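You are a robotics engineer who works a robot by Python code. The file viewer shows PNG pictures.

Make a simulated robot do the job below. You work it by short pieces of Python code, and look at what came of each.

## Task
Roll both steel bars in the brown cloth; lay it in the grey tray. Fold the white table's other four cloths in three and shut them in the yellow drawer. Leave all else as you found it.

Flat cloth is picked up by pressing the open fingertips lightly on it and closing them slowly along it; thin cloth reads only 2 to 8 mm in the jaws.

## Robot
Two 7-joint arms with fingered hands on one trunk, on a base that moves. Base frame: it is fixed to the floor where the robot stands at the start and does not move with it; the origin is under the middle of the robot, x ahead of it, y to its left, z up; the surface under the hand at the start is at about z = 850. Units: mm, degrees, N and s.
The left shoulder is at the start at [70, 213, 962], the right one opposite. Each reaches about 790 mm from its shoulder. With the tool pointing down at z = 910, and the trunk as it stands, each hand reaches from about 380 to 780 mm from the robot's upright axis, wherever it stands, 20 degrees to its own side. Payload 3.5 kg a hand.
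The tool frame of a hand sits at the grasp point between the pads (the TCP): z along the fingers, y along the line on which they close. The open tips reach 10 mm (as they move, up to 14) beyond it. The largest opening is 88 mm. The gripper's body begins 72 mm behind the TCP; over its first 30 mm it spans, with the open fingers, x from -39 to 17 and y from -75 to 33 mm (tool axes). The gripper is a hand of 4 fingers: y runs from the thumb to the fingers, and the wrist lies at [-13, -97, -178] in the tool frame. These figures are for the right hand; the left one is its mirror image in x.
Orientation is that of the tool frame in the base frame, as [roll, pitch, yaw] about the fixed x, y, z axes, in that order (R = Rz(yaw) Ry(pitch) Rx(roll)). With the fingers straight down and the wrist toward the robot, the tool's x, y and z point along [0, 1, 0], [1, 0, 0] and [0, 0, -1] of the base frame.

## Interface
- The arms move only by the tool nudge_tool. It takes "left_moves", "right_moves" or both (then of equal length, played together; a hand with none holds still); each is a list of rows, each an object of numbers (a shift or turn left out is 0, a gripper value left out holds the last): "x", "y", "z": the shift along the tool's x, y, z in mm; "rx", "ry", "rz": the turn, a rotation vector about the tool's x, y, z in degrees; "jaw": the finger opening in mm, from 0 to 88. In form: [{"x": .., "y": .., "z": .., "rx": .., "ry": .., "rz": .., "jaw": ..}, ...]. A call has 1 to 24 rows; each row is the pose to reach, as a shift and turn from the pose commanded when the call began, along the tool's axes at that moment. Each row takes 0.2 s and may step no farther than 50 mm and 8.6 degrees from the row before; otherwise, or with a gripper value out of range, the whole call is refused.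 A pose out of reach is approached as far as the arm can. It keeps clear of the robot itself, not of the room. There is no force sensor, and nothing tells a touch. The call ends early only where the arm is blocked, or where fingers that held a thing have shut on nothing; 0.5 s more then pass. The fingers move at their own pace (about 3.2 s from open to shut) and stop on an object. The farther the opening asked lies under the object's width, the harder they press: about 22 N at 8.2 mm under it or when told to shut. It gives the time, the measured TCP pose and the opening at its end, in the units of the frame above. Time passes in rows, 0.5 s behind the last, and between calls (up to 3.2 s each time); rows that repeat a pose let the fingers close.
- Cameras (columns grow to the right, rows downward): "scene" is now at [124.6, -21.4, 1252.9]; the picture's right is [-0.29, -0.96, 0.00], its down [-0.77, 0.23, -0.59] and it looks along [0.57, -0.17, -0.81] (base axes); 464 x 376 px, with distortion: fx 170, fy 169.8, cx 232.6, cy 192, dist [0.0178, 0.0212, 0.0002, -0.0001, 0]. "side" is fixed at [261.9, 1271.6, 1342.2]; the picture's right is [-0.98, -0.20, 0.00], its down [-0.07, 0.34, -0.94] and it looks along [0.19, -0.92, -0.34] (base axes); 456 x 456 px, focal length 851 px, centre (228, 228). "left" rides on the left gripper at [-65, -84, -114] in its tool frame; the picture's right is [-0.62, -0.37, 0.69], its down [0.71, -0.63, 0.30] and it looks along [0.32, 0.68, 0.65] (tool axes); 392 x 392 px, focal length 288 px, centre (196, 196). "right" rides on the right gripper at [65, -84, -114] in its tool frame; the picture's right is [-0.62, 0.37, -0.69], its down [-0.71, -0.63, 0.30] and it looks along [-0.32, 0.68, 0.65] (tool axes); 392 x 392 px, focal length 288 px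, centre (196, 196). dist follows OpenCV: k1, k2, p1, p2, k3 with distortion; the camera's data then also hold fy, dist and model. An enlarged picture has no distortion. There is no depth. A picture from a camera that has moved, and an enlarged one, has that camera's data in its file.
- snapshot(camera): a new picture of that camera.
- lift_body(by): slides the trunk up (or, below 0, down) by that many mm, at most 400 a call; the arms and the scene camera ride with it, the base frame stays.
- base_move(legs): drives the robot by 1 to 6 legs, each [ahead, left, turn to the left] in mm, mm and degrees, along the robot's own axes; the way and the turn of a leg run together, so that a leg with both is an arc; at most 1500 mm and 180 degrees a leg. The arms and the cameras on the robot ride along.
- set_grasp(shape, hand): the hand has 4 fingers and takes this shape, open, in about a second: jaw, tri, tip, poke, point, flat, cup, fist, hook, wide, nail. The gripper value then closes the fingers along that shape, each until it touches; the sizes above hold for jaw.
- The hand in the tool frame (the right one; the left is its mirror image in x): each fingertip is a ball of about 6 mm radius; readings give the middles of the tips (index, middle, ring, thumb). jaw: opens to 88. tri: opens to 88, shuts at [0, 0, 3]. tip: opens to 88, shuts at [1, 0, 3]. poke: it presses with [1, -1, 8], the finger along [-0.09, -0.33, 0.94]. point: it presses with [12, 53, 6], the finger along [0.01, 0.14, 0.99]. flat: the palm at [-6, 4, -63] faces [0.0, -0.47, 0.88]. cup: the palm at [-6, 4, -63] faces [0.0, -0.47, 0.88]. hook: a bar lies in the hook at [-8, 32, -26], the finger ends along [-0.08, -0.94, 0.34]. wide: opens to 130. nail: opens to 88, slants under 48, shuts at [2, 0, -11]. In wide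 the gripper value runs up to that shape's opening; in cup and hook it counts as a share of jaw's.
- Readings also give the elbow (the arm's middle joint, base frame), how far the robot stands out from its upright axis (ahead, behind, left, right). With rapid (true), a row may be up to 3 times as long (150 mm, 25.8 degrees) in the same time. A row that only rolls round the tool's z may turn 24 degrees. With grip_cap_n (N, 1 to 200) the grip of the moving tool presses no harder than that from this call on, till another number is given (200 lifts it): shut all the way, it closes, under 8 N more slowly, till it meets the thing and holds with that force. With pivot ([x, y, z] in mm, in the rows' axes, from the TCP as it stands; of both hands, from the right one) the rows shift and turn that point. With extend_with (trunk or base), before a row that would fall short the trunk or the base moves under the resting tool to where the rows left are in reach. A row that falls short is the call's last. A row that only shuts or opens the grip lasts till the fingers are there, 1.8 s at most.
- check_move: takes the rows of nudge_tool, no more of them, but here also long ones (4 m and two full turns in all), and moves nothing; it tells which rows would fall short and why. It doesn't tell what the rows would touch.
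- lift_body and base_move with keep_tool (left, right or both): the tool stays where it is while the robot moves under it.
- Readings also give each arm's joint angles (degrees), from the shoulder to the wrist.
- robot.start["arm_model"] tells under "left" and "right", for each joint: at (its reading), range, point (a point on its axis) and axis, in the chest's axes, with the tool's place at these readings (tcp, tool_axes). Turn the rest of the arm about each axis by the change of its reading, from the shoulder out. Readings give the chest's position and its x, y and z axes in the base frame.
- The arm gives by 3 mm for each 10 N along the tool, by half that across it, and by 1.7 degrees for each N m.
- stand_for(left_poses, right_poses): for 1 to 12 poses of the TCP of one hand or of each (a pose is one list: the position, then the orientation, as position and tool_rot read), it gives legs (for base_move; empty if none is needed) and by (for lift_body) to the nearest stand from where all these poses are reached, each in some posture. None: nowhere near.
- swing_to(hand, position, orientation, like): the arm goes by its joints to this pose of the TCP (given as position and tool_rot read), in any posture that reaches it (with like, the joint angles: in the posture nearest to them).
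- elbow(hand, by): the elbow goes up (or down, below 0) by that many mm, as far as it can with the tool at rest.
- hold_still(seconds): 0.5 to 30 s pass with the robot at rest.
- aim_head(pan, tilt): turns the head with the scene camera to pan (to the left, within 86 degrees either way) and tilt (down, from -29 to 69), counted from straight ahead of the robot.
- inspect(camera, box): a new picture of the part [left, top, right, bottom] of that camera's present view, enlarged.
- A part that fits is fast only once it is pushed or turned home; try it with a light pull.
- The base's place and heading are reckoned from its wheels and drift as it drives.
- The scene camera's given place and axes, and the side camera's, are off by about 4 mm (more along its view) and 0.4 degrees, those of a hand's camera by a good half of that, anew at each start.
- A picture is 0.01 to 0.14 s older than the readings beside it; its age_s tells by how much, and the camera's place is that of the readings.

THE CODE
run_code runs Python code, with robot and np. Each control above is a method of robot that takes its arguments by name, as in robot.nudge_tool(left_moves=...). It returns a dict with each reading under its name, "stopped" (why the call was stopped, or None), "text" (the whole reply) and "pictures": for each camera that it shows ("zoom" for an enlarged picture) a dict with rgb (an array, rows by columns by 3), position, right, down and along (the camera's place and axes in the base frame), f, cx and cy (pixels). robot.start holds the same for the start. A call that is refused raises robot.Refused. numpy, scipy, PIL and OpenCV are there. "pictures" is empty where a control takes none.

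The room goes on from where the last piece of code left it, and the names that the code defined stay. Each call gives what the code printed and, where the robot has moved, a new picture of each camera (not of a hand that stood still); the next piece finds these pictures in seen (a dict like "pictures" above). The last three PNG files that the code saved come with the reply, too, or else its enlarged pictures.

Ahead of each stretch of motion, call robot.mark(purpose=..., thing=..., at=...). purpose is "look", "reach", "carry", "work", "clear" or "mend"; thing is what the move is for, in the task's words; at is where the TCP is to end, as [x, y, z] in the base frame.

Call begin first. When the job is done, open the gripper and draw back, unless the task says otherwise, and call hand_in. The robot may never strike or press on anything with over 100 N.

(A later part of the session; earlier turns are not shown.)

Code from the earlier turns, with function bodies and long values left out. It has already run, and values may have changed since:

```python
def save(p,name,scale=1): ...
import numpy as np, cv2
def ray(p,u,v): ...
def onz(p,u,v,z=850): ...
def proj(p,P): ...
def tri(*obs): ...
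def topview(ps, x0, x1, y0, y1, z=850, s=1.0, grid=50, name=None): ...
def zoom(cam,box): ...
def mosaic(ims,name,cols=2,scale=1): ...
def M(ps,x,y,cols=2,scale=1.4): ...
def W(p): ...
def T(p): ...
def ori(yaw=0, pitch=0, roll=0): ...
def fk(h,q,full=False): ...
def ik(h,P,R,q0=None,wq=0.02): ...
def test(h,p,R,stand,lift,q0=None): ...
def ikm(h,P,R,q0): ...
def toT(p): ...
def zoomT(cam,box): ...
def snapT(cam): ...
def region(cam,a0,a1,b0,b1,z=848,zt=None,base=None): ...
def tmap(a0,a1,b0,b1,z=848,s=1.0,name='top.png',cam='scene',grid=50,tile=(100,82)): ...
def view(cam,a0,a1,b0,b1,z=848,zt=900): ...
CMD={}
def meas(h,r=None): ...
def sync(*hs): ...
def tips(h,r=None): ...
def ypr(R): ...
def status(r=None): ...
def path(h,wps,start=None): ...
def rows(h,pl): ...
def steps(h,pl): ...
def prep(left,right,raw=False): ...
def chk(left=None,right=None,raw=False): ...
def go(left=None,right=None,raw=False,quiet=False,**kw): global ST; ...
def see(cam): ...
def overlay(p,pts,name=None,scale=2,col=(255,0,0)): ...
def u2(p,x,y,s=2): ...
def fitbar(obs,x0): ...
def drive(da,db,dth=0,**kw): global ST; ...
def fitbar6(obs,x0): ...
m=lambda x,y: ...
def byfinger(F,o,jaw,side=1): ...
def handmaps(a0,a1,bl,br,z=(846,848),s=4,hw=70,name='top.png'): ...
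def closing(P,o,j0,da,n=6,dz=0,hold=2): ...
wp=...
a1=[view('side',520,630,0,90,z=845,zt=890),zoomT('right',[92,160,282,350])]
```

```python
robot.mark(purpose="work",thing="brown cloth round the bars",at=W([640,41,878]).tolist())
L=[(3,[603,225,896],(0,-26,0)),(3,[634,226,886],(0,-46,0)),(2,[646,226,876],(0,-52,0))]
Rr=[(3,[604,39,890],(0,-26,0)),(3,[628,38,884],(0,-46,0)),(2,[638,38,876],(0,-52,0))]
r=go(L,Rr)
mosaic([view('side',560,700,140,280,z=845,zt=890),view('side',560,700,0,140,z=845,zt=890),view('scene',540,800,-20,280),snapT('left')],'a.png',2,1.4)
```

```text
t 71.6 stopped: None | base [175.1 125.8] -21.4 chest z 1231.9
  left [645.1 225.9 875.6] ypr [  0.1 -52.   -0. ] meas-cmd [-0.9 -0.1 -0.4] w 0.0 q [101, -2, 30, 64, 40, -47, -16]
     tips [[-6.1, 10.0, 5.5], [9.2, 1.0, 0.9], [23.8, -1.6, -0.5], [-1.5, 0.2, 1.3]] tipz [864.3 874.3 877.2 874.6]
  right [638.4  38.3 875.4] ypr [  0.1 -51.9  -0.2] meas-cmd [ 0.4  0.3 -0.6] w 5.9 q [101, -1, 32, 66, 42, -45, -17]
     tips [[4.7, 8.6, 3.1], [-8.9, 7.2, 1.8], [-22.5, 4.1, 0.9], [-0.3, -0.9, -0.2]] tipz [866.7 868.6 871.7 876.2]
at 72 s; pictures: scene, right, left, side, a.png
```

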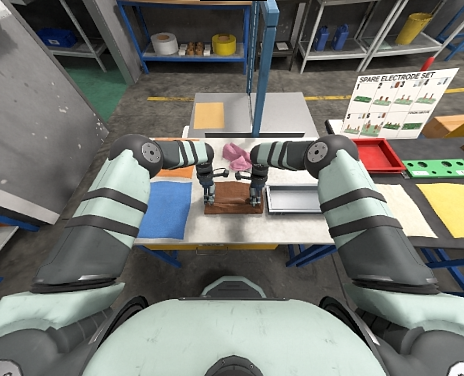

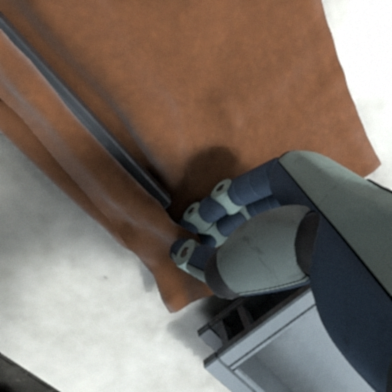

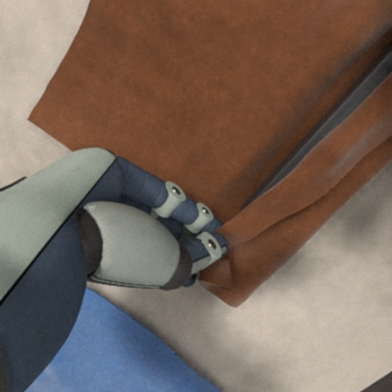

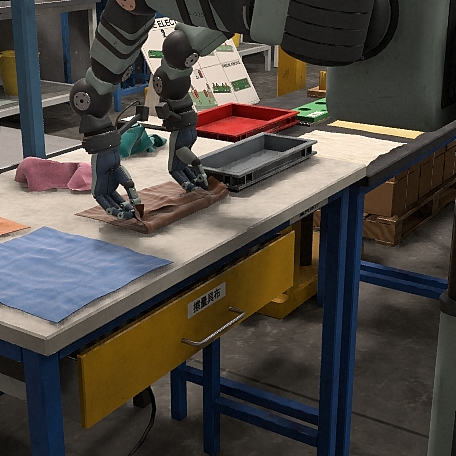

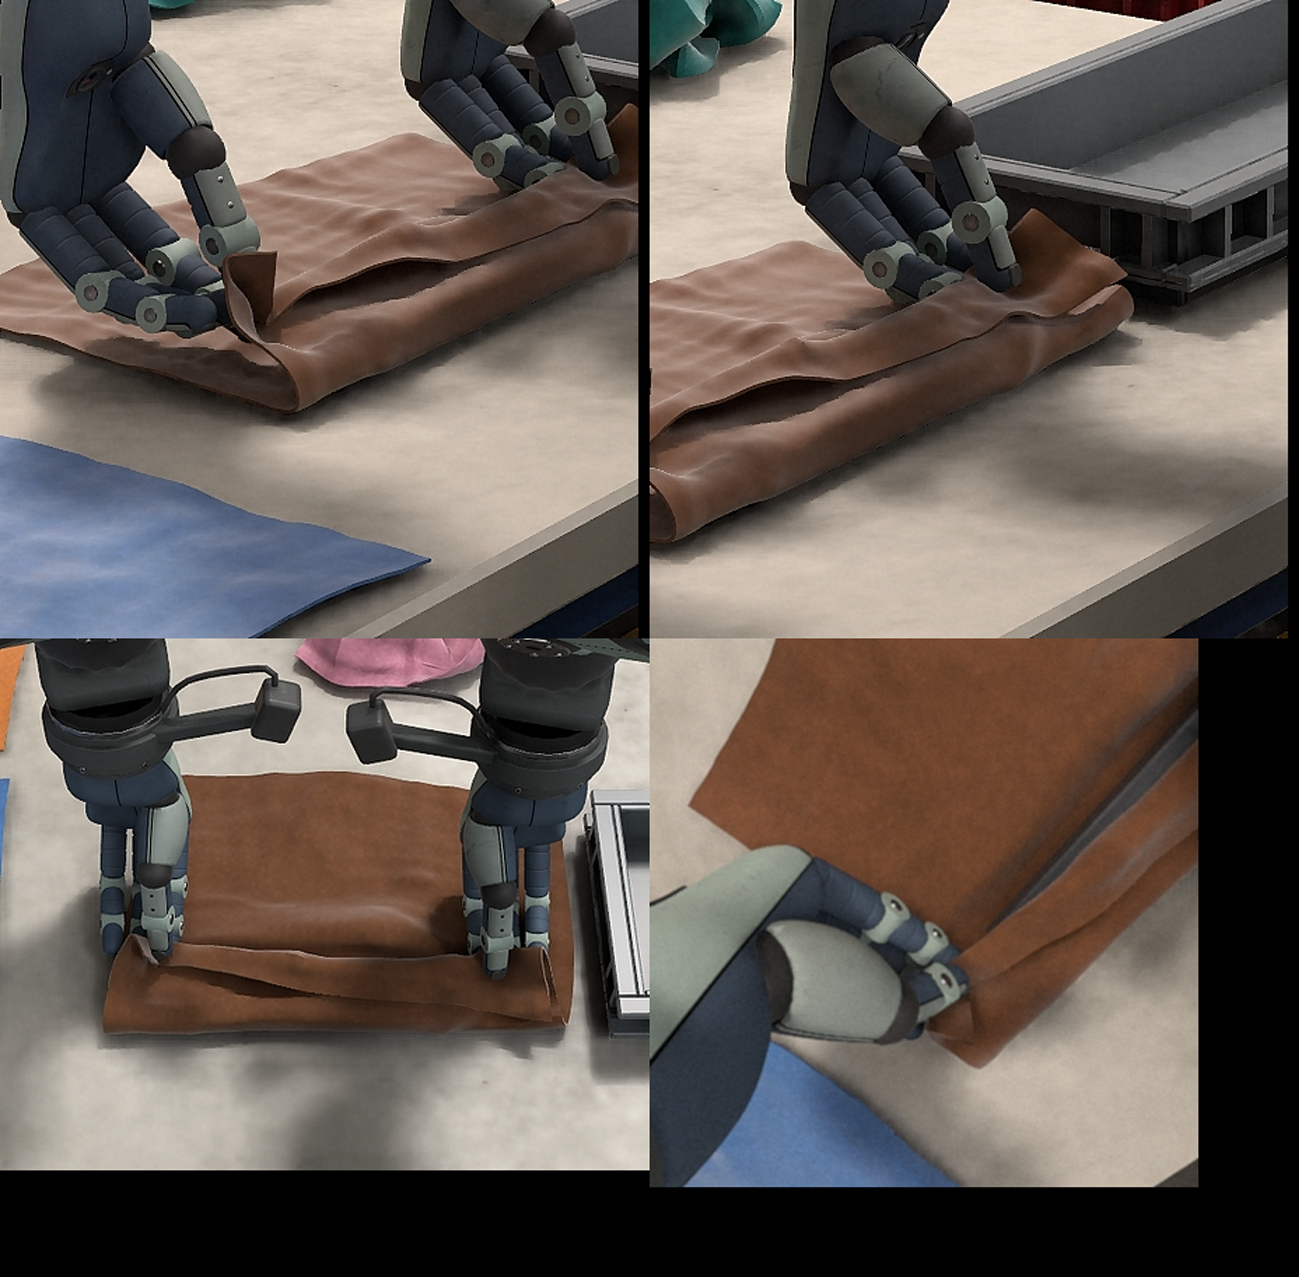

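```python
robot.mark(purpose="clear",thing="brown cloth",at=W([680,38,900]).tolist())
def rel(h,j):
    P,R=CMD[h]; return P-R[:,1]*(j/2-2)
L=[(4,rel('left',26),None,(26,)),(4,[690,226,900],(0,-40,0),34)]
Rr=[(4,rel('right',26),None,(26,)),(4,[682,38,900],(0,-40,0),34)]
r=go(L,Rr)
mosaic([view('side',560,700,140,280,z=845,zt=890),view('side',560,700,0,140,z=845,zt=890),view('scene',540,800,-20,280),snapT('left')],'a.png',2,1.4)
```

```text
t 73.9 stopped: None | base [175.2 125.9] -21.4 chest z 1231.9
  left [690.1 225.5 899.7] ypr [  0.  -40.1  -0. ] meas-cmd [ 0.1 -0.5 -0.3] w 31.3 q [106, 0, 31, 67, 38, -37, -15]
     tips [[-5.2, 21.3, 4.8], [9.2, 22.7, 3.2], [22.8, 23.2, -0.1], [0.4, -24.5, 2.9]] tipz [882.3 882.6 884.8 913.3]
  right [682.6  38.6 899.8] ypr [ -0.  -40.3  -0.3] meas-cmd [ 0.6  0.6 -0.2] w 34.4 q [106, 1, 34, 69, 41, -36, -15]
     tips [[4.7, 23.4, 3.0], [-8.6, 23.0, 3.3], [-23.6, 24.3, 0.1], [0.1, -24.3, 2.3]] tipz [882.4 882.4 884.1 913.8]
at 74 s; pictures: scene, right, left, side, a.png
```

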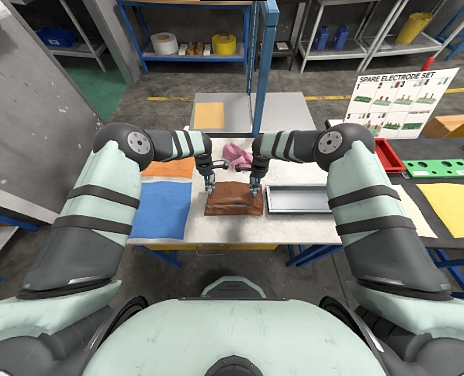

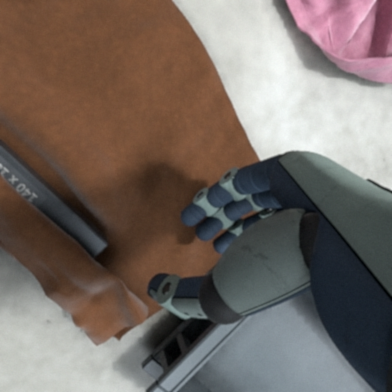

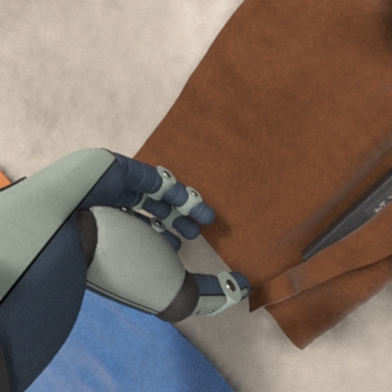

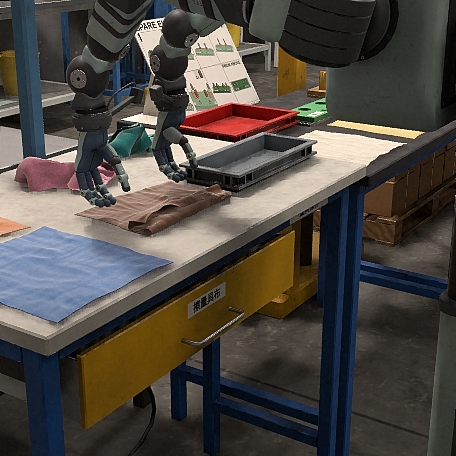

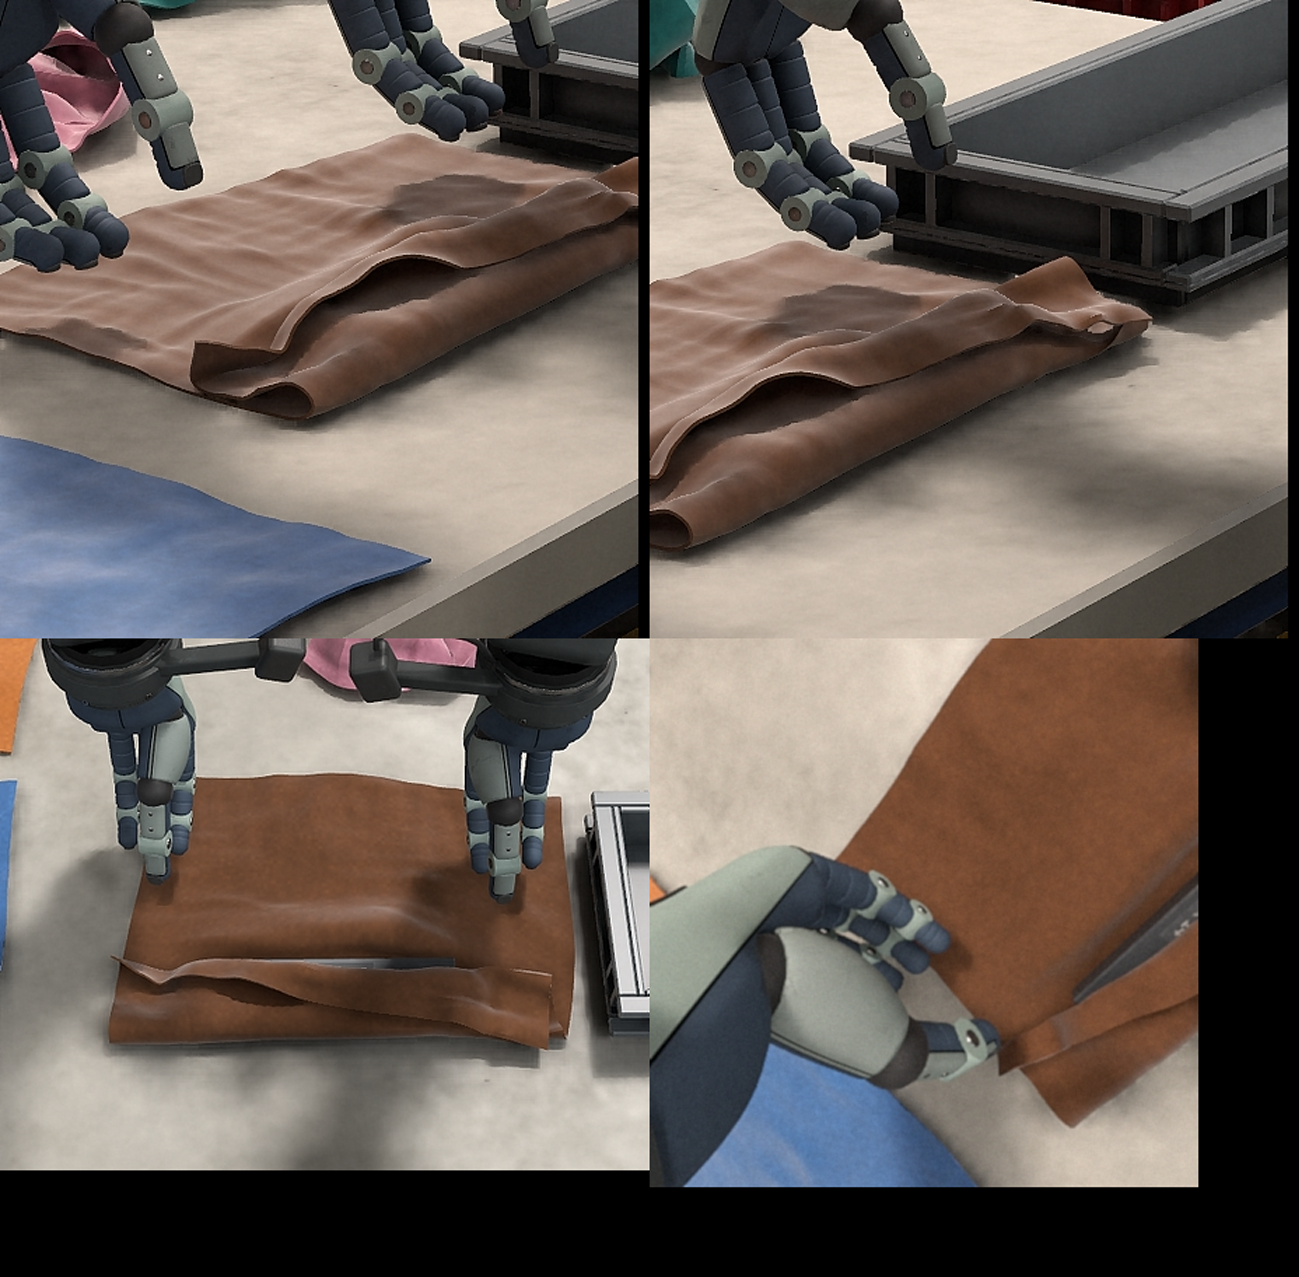

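```python
ps=tmap(560,800,-30,280,z=868,s=3.6,grid=20)
hl=snapT('left');hr=snapT('right')
topview(hl,560,700,60,280,z=868,s=3.6,name='top2.png',grid=20);
topview(hr,560,700,-20,200,z=868,s=3.6,name='top3.png',grid=20);
```

```text
at 74 s; pictures: top.png, top2.png, top3.png
```

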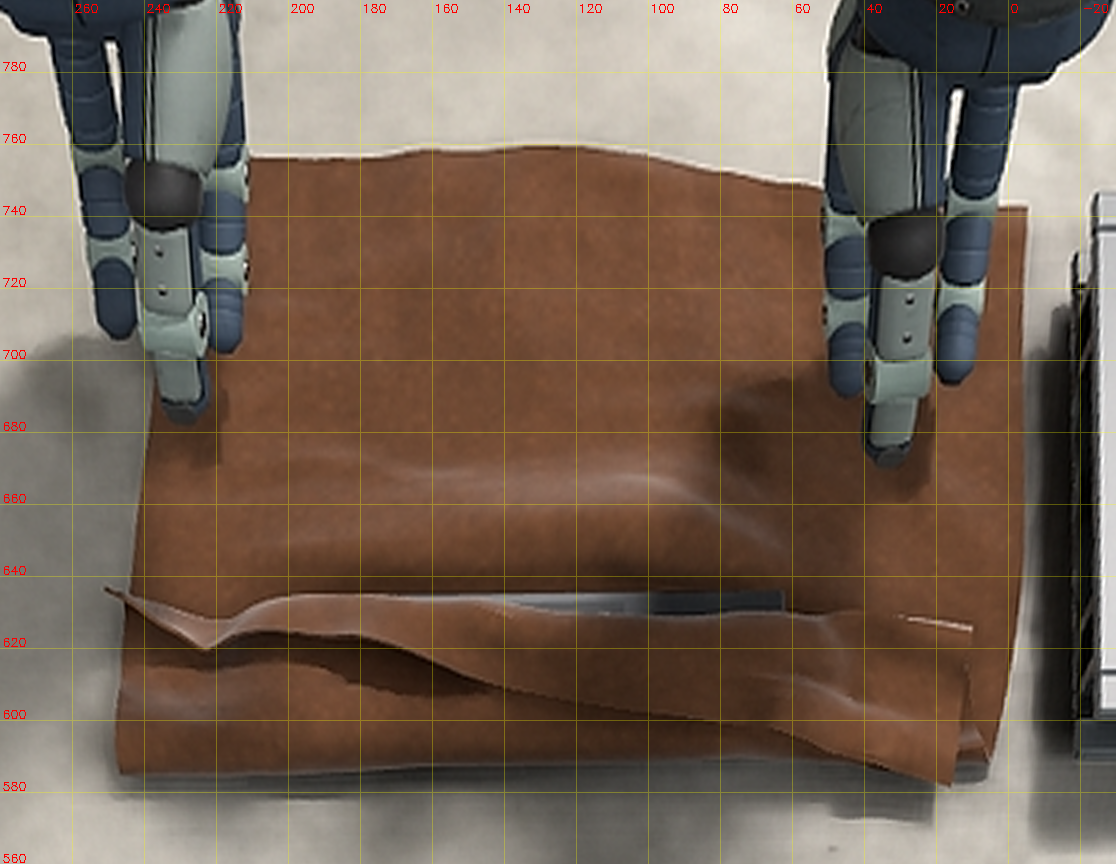

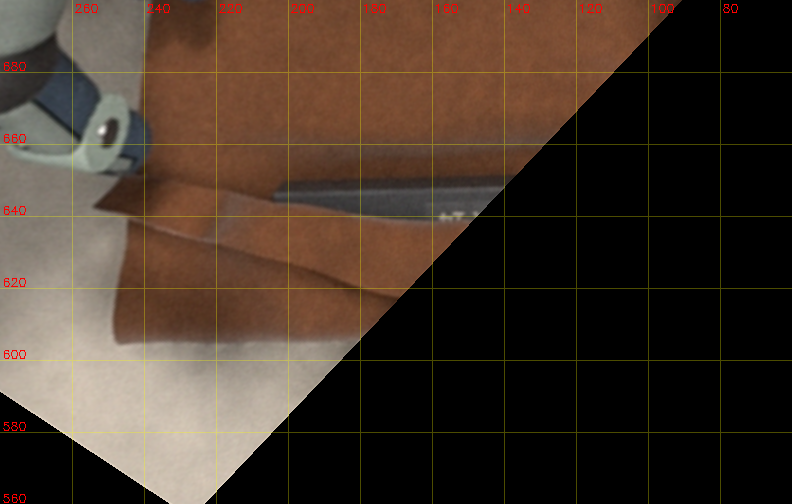

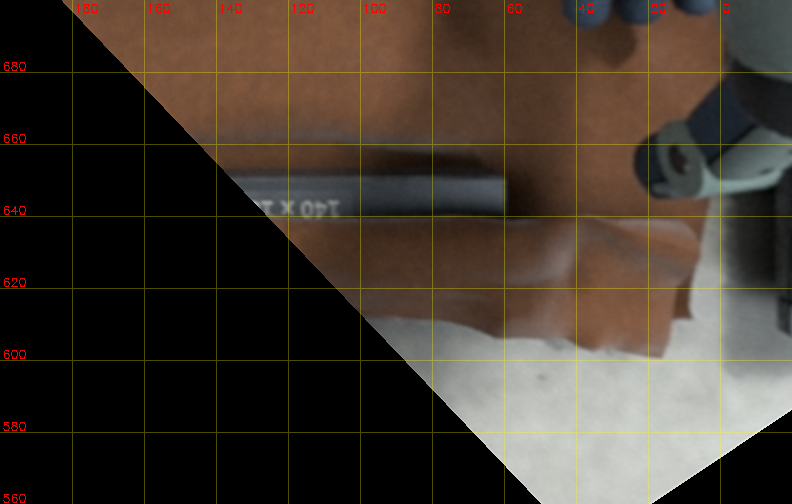

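```python
robot.mark(purpose="work",thing="brown cloth round the bars",at=W([665,82,872]).tolist())
sync()
o=(0,-15,0); j=50
F=lambda a,z,b=82: byfinger([a,b,z],o,j)
Rr=[(4,F(640,912,65),o,j),(3,F(596,890)),(2,F(596,874)),(4,F(628,874.5)),(4,F(662,874)),(3,F(682,868)),(3,F(692,895))]
L=[(8,[770,245,915],(0,0,0),60)]
r=go(L,Rr)
mosaic([view('side',560,720,140,280,z=845,zt=890),view('side',560,720,0,140,z=845,zt=890),view('scene',540,800,-20,280),snapT('right')],'a.png',2,1.4)
```

```text
t 78.9 stopped: None | base [175.2 125.9] -21.4 chest z 1232.1
  left [769.7 245.  914.6] ypr [-0.3 -0.3 -0.1] meas-cmd [-0.3  0.  -0.4] w 62.2 q [112, 9, 32, 89, 29, 14, -10]
     tips [[-5.5, 36.5, 4.9], [9.1, 35.7, 4.4], [23.0, 37.0, 0.2], [-0.6, -37.1, 2.5]] tipz [909.5 910.  914.2 912.3]
  right [662.1  82.5 905.5] ypr [ -0.1 -14.8   0.1] meas-cmd [-0.7  0.5 -0.4] w 48.3 q [113, 3, 42, 99, 42, 6, 4]
     tips [[4.2, 30.4, 2.8], [-8.5, 31.0, 3.8], [-23.1, 30.8, -0.2], [-0.1, -32.3, 2.2]] tipz [895.  893.9 897.8 911.6]
at 79 s; pictures: scene, right, left, side, a.png
```

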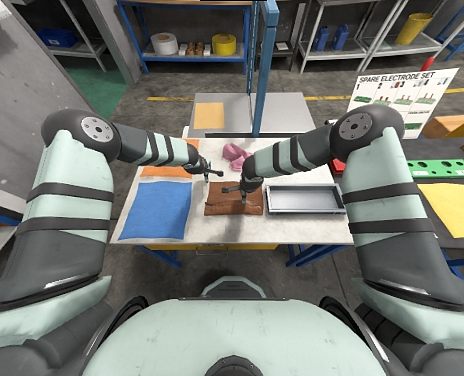

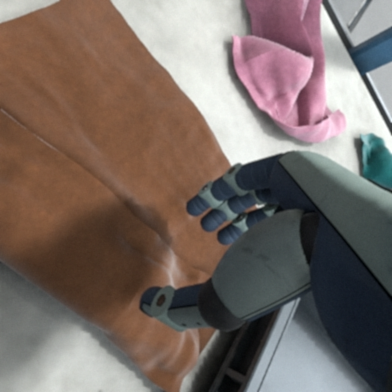

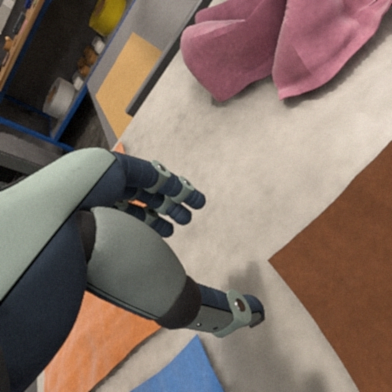

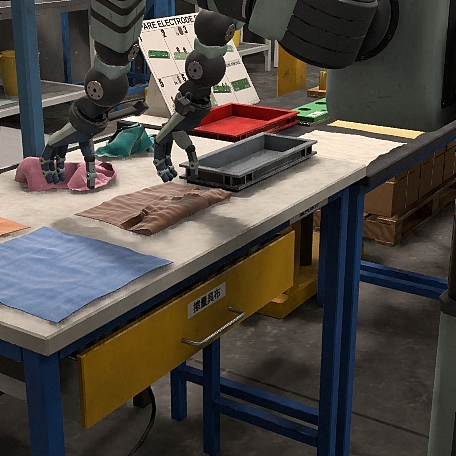

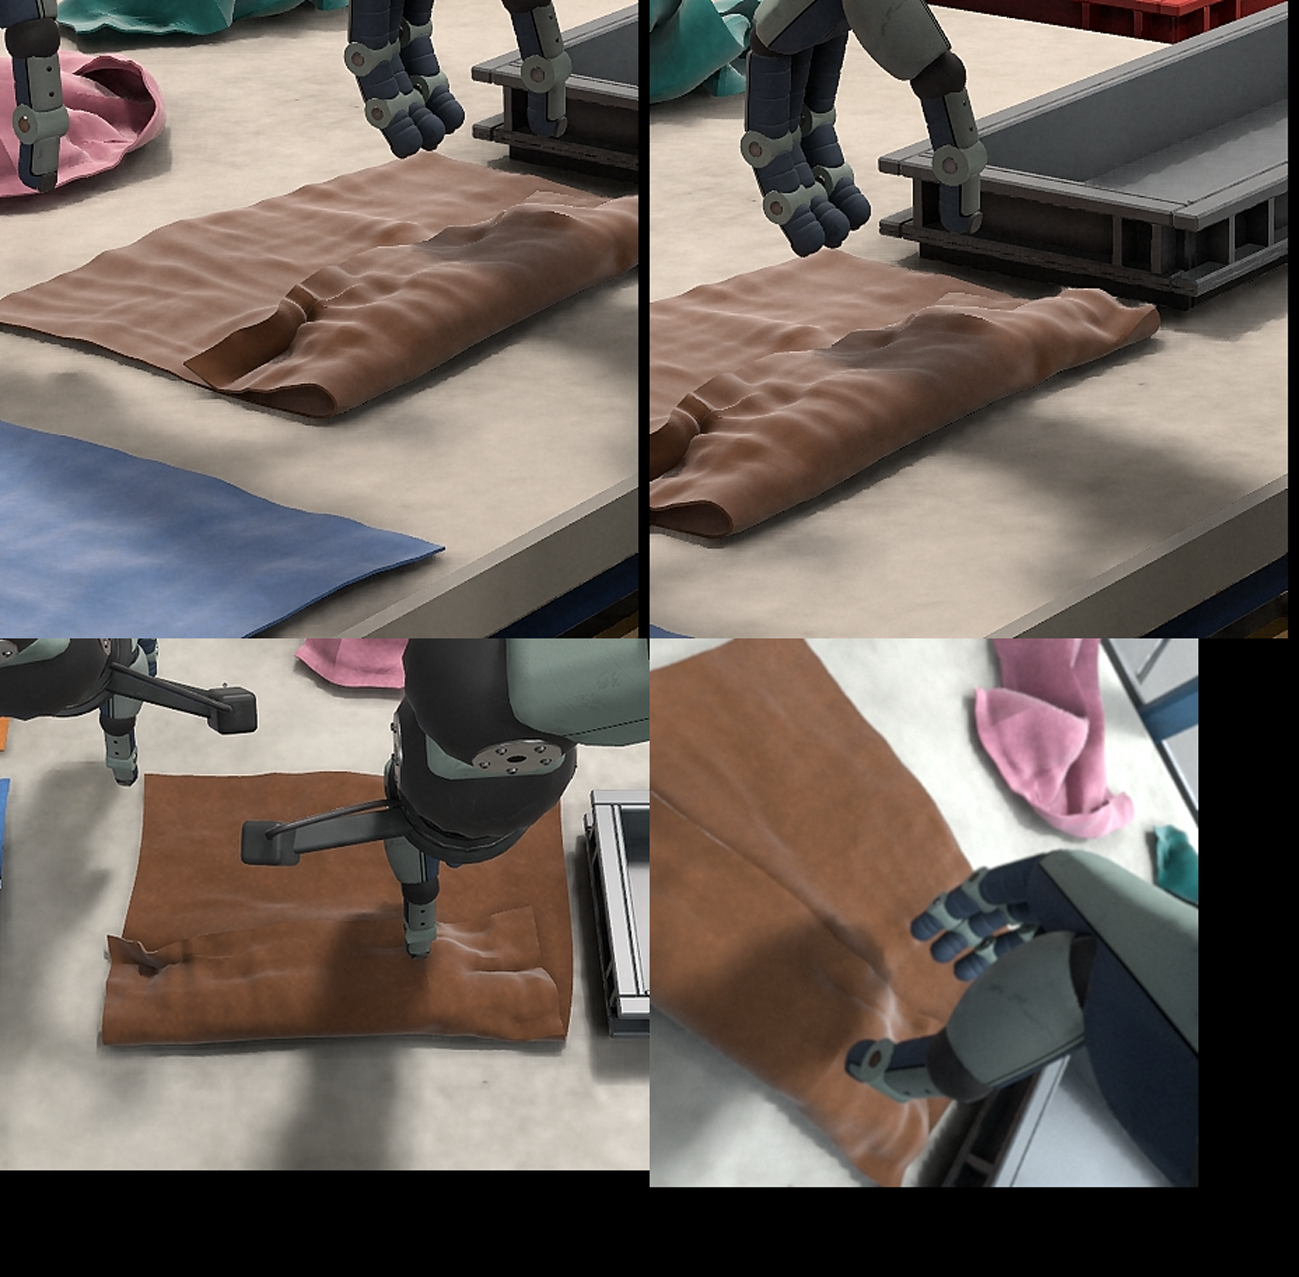

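```python
o=(0,-15,0); j=50
F=lambda a,z,b=135: byfinger([a,b,z],o,j)
Rr=[(3,F(668,888)),(3,F(663,868)),(2,F(659,857.5)),(3,F(670,885))]
L=[(6,[760,290,915])]
r=go(L,Rr,quiet=True)
robot.mark(purpose="reach",thing="brown cloth far edge",at=W([742,38,875]).tolist())
r=go([(4,[755,270,905]),(5,[748,216,878],(0,0,0),54)],[(5,[720,55,895],(0,-3,0),54),(4,[740,38,878],(0,0,0))])
mosaic([view('side',560,800,140,280,z=845,zt=890),view('side',560,800,0,140,z=845,zt=890),snapT('left'),snapT('right')],'a.png',2,1.4)
handmaps(680,820,215,50,z=(852,853))
```

```text
t 85.1 stopped: None | base [175.2 125.9] -21.4 chest z 1231.0
  left [748.1 216.4 878.1] ypr [-0.3  0.2 -0.1] meas-cmd [0.1 0.4 0.1] w 54.6 q [107, 4, 33, 90, 30, 20, -6]
     tips [[-4.4, 33.5, 3.0], [8.8, 33.4, 3.3], [23.3, 34.4, -0.5], [-0.1, -32.9, 2.9]] tipz [875.2 874.9 878.7 875.1]
  right [739.7  37.8 878.5] ypr [0.  0.1 0. ] meas-cmd [-0.3 -0.2  0.5] w 52.1 q [107, 5, 33, 92, 32, 22, -4]
     tips [[4.6, 33.0, 2.4], [-9.2, 33.7, 2.7], [-23.4, 34.1, 0.4], [-0.4, -32.5, 1.8]] tipz [876.2 875.9 878.2 876.6]
at 85 s; pictures: scene, right, left, side, a.png, top.png
```

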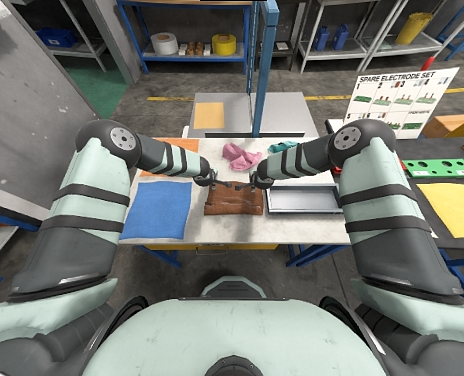

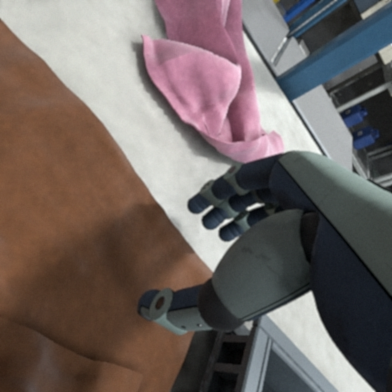

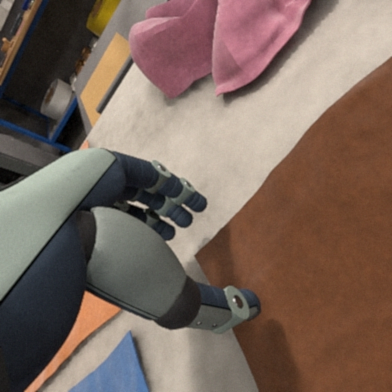

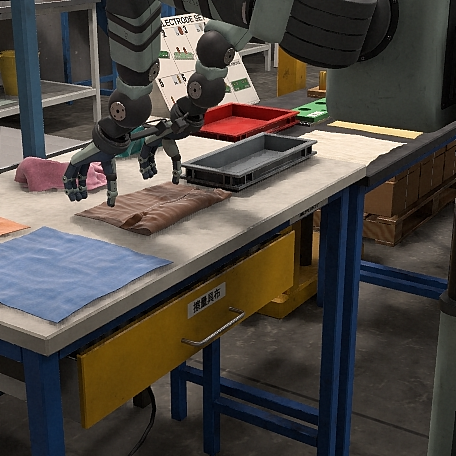

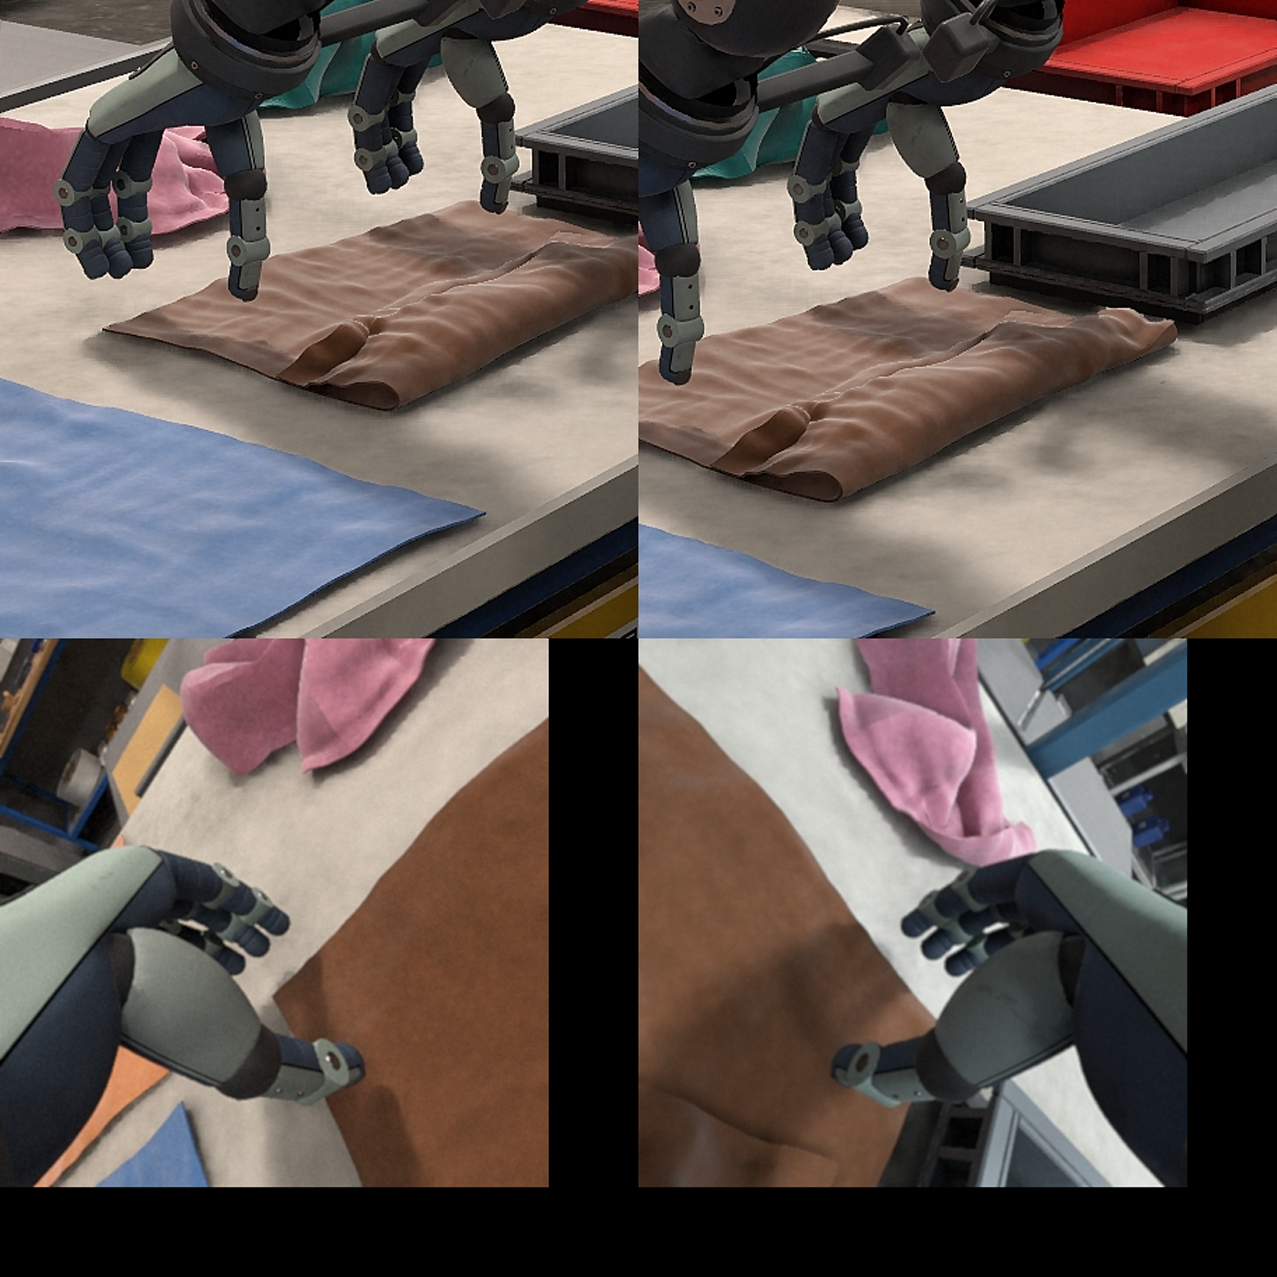

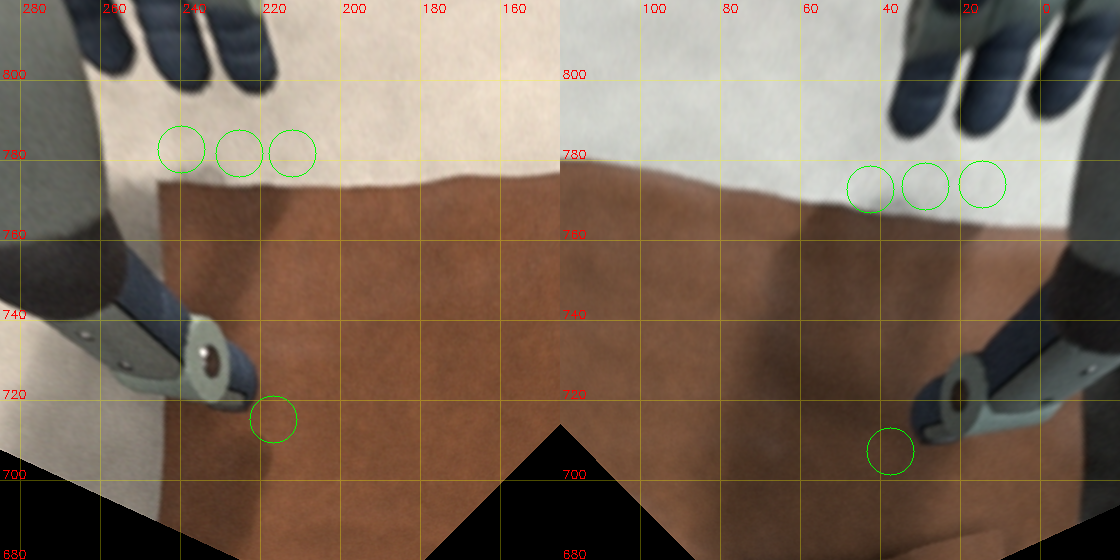

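```python
robot.mark(purpose="work",thing="brown cloth far edge",at=W([712,34,862]).tolist())
def sweep(P,o,j0,j1,k_tcp,step=3,dp=0):
    # k_tcp: -0.5 thumb stays, +0.5 fingers stay, 0 both move
    n=int(round((j0-j1)/step)); y=ori(o[0],0,0)[:,1]
    return [(1,np.array(P,float)+y*k_tcp*step*k,(o[0],o[1]+dp*k/n,o[2]),j0-step*k) for k in range(1,n+1)]
PL=[739,213,855];PR=[732,34,856]
r=go([(2,[739,213,864],(0,0.5,0)),(2,PL)]+sweep(PL,(0,.5,0),54,27,-0.4),[(2,[732,34,865],(0,0.5,0)),(2,PR)]+sweep(PR,(0,.5,0),54,27,-0.4),grip_cap_n=200)
mosaic([view('side',660,790,160,260,z=845,zt=890),view('side',660,790,0,100,z=845,zt=890),zoomT('left',[110,140,320,350]),zoomT('right',[72,140,282,350])],'a.png',2,1.4)
```

```text
t 88.2 stopped: None | base [175.2 125.9] -21.4 chest z 1231.1
  left [728.4 213.4 856.4] ypr [-0.3  0.8 -0.2] meas-cmd [0.2 0.4 1.4] w 20.8 q [104, 4, 33, 92, 31, 26, -4]
     tips [[-6.2, 9.8, 1.0], [9.0, 14.1, 0.6], [22.9, 15.1, 0.5], [-1.9, -2.1, -3.0]] tipz [855.6 856.  856.  859.4]
  right [722.5  34.2 859.6] ypr [0.  0.9 0.6] meas-cmd [1.3 0.2 3.6] w 25.2 q [105, 6, 32, 95, 30, 27, -3]
     tips [[3.6, 15.5, 2.1], [-8.9, 18.8, 2.0], [-23.2, 14.6, -0.4], [0.2, -14.2, 2.2]] tipz [857.8 857.8 860.  857.2]
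at 89 s; pictures: scene, right, left, side, a.png
```

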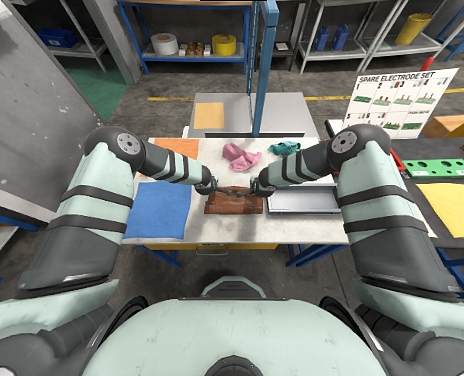

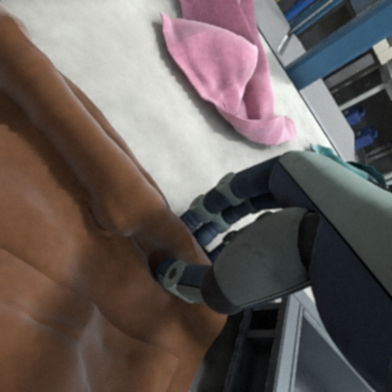

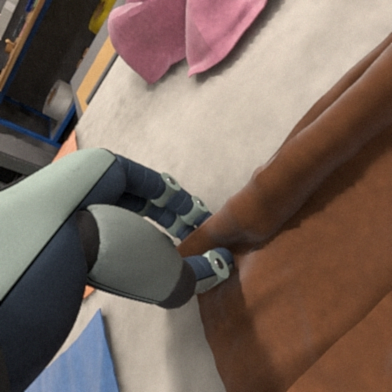

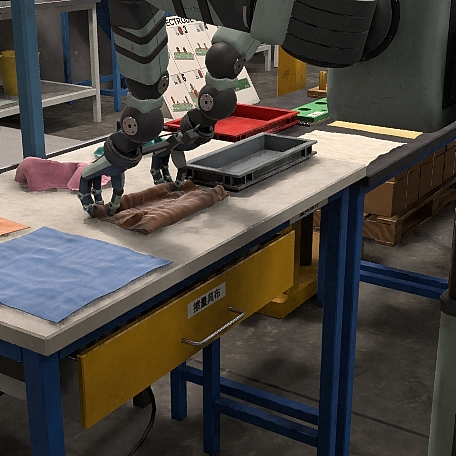

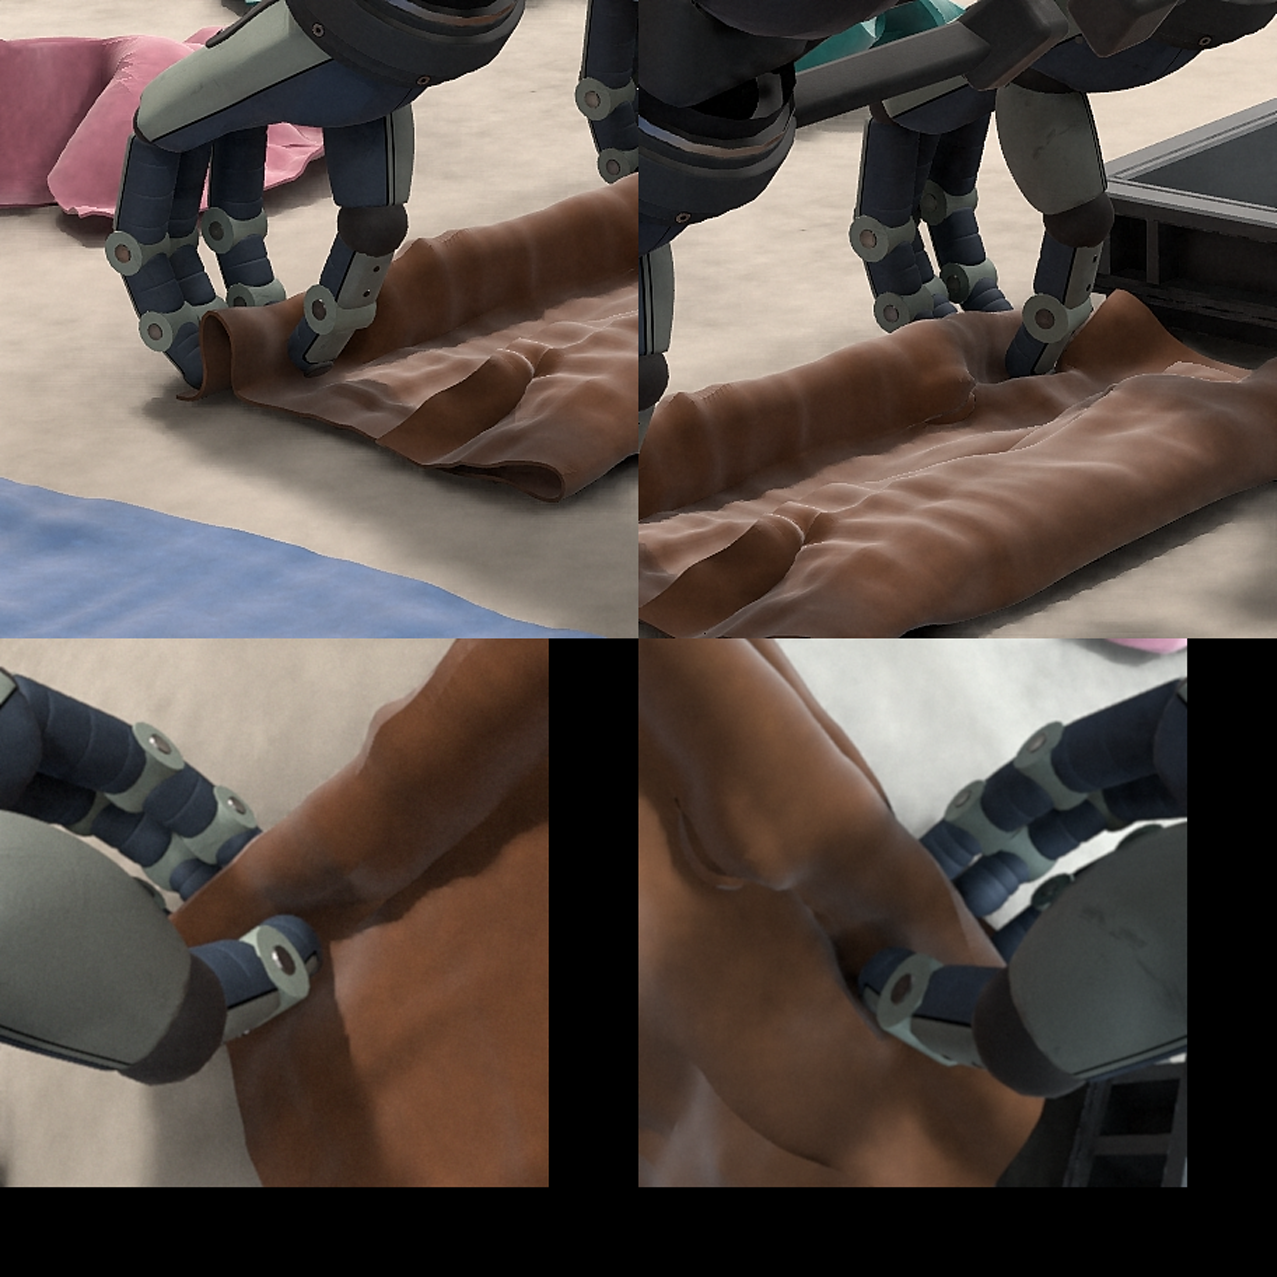

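```python
L=[(1,[730,213,858],None,16),(1,[731,213,861],None,10),(1,[731,213,863],None,4),(1,None,None,0),(2,None)]
Rr=[(1,[723,34,859],None,19),(1,[723,34,862],None,12),(1,[723,34,864],None,5),(1,None,None,0),(2,None)]
r=go(L,Rr,grip_cap_n=12)
if not r['stopped'] and min(r['left_grip_width'],r['right_grip_width'])>1.0:
    robot.mark(purpose="work",thing="brown cloth round the bars",at=W([598,34,875]).tolist())
    L=[(3,[716,214,896],(0,6,0)),(3,[668,215,919],(0,15,0)),(3,[618,216,902],(0,24,0)),(3,[594,216,876],(0,28,0))]
    Rr=[(3,[710,34,895],(0,6,0)),(3,[666,34,915],(0,15,0)),(3,[620,34,899],(0,24,0)),(3,[599,34,876],(0,28,0))]
    r=go(L,Rr)
mosaic([view('side',560,720,140,280,z=845,zt=890),view('side',560,720,0,140,z=845,zt=890),view('scene',540,800,-20,280),snapT('right')],'a.png',2,1.4)
```

```text
t 90.6 stopped: None | base [175.2 125.9] -21.4 chest z 1231.0
  left [730.6 213.1 863.2] ypr [-0.2  0.6 -0.1] meas-cmd [-0.4  0.1  0.2] w 8.4 q [105, 4, 33, 92, 31, 25, -4]
     tips [[-6.0, 8.2, 4.0], [8.8, 6.5, 1.5], [22.7, 5.4, 0.4], [-0.4, -1.6, 0.1]] tipz [859.3 861.8 862.8 863.1]
  right [722.8  33.8 864.3] ypr [0.1 0.6 0.4] meas-cmd [-0.2 -0.2  0.3] w 6.7 q [106, 6, 32, 96, 30, 26, -3]
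     tips [[5.1, 8.1, 3.3], [-9.1, 6.9, 2.2], [-23.1, 5.3, 0.9], [0.2, -2.7, -0.6]] tipz [861.1 862.1 863.3 864.9]
t 97.3 stopped: None | base [175.1 125.8] -21.4 chest z 1230.4
  left [593.9 216.7 876.3] ypr [-0.3 27.9  0. ] meas-cmd [-0.1  0.7  0.3] w 0.8 q [71, 28, 63, 124, 48, 99, -18]
     tips [[-4.3, 7.8, 3.8], [9.4, 5.6, 3.1], [22.0, 1.4, -0.5], [-0.7, -2.7, 0.2]] tipz [876.6 876.2 877.4 874.9]
  right [598.7  34.1 876. ] ypr [-0.2 28.1  0.3] meas-cmd [-0.3  0.1  0. ] w 2.7 q [72, 28, 62, 124, 50, 99, -16]
     tips [[4.9, 8.1, 3.9], [-10.5, 6.8, 1.5], [-22.9, 2.3, 1.1], [-0.3, -1.6, 0.8]] tipz [876.4 877.8 876.  874.5]
at 97 s; pictures: scene, right, left, side, a.png
```

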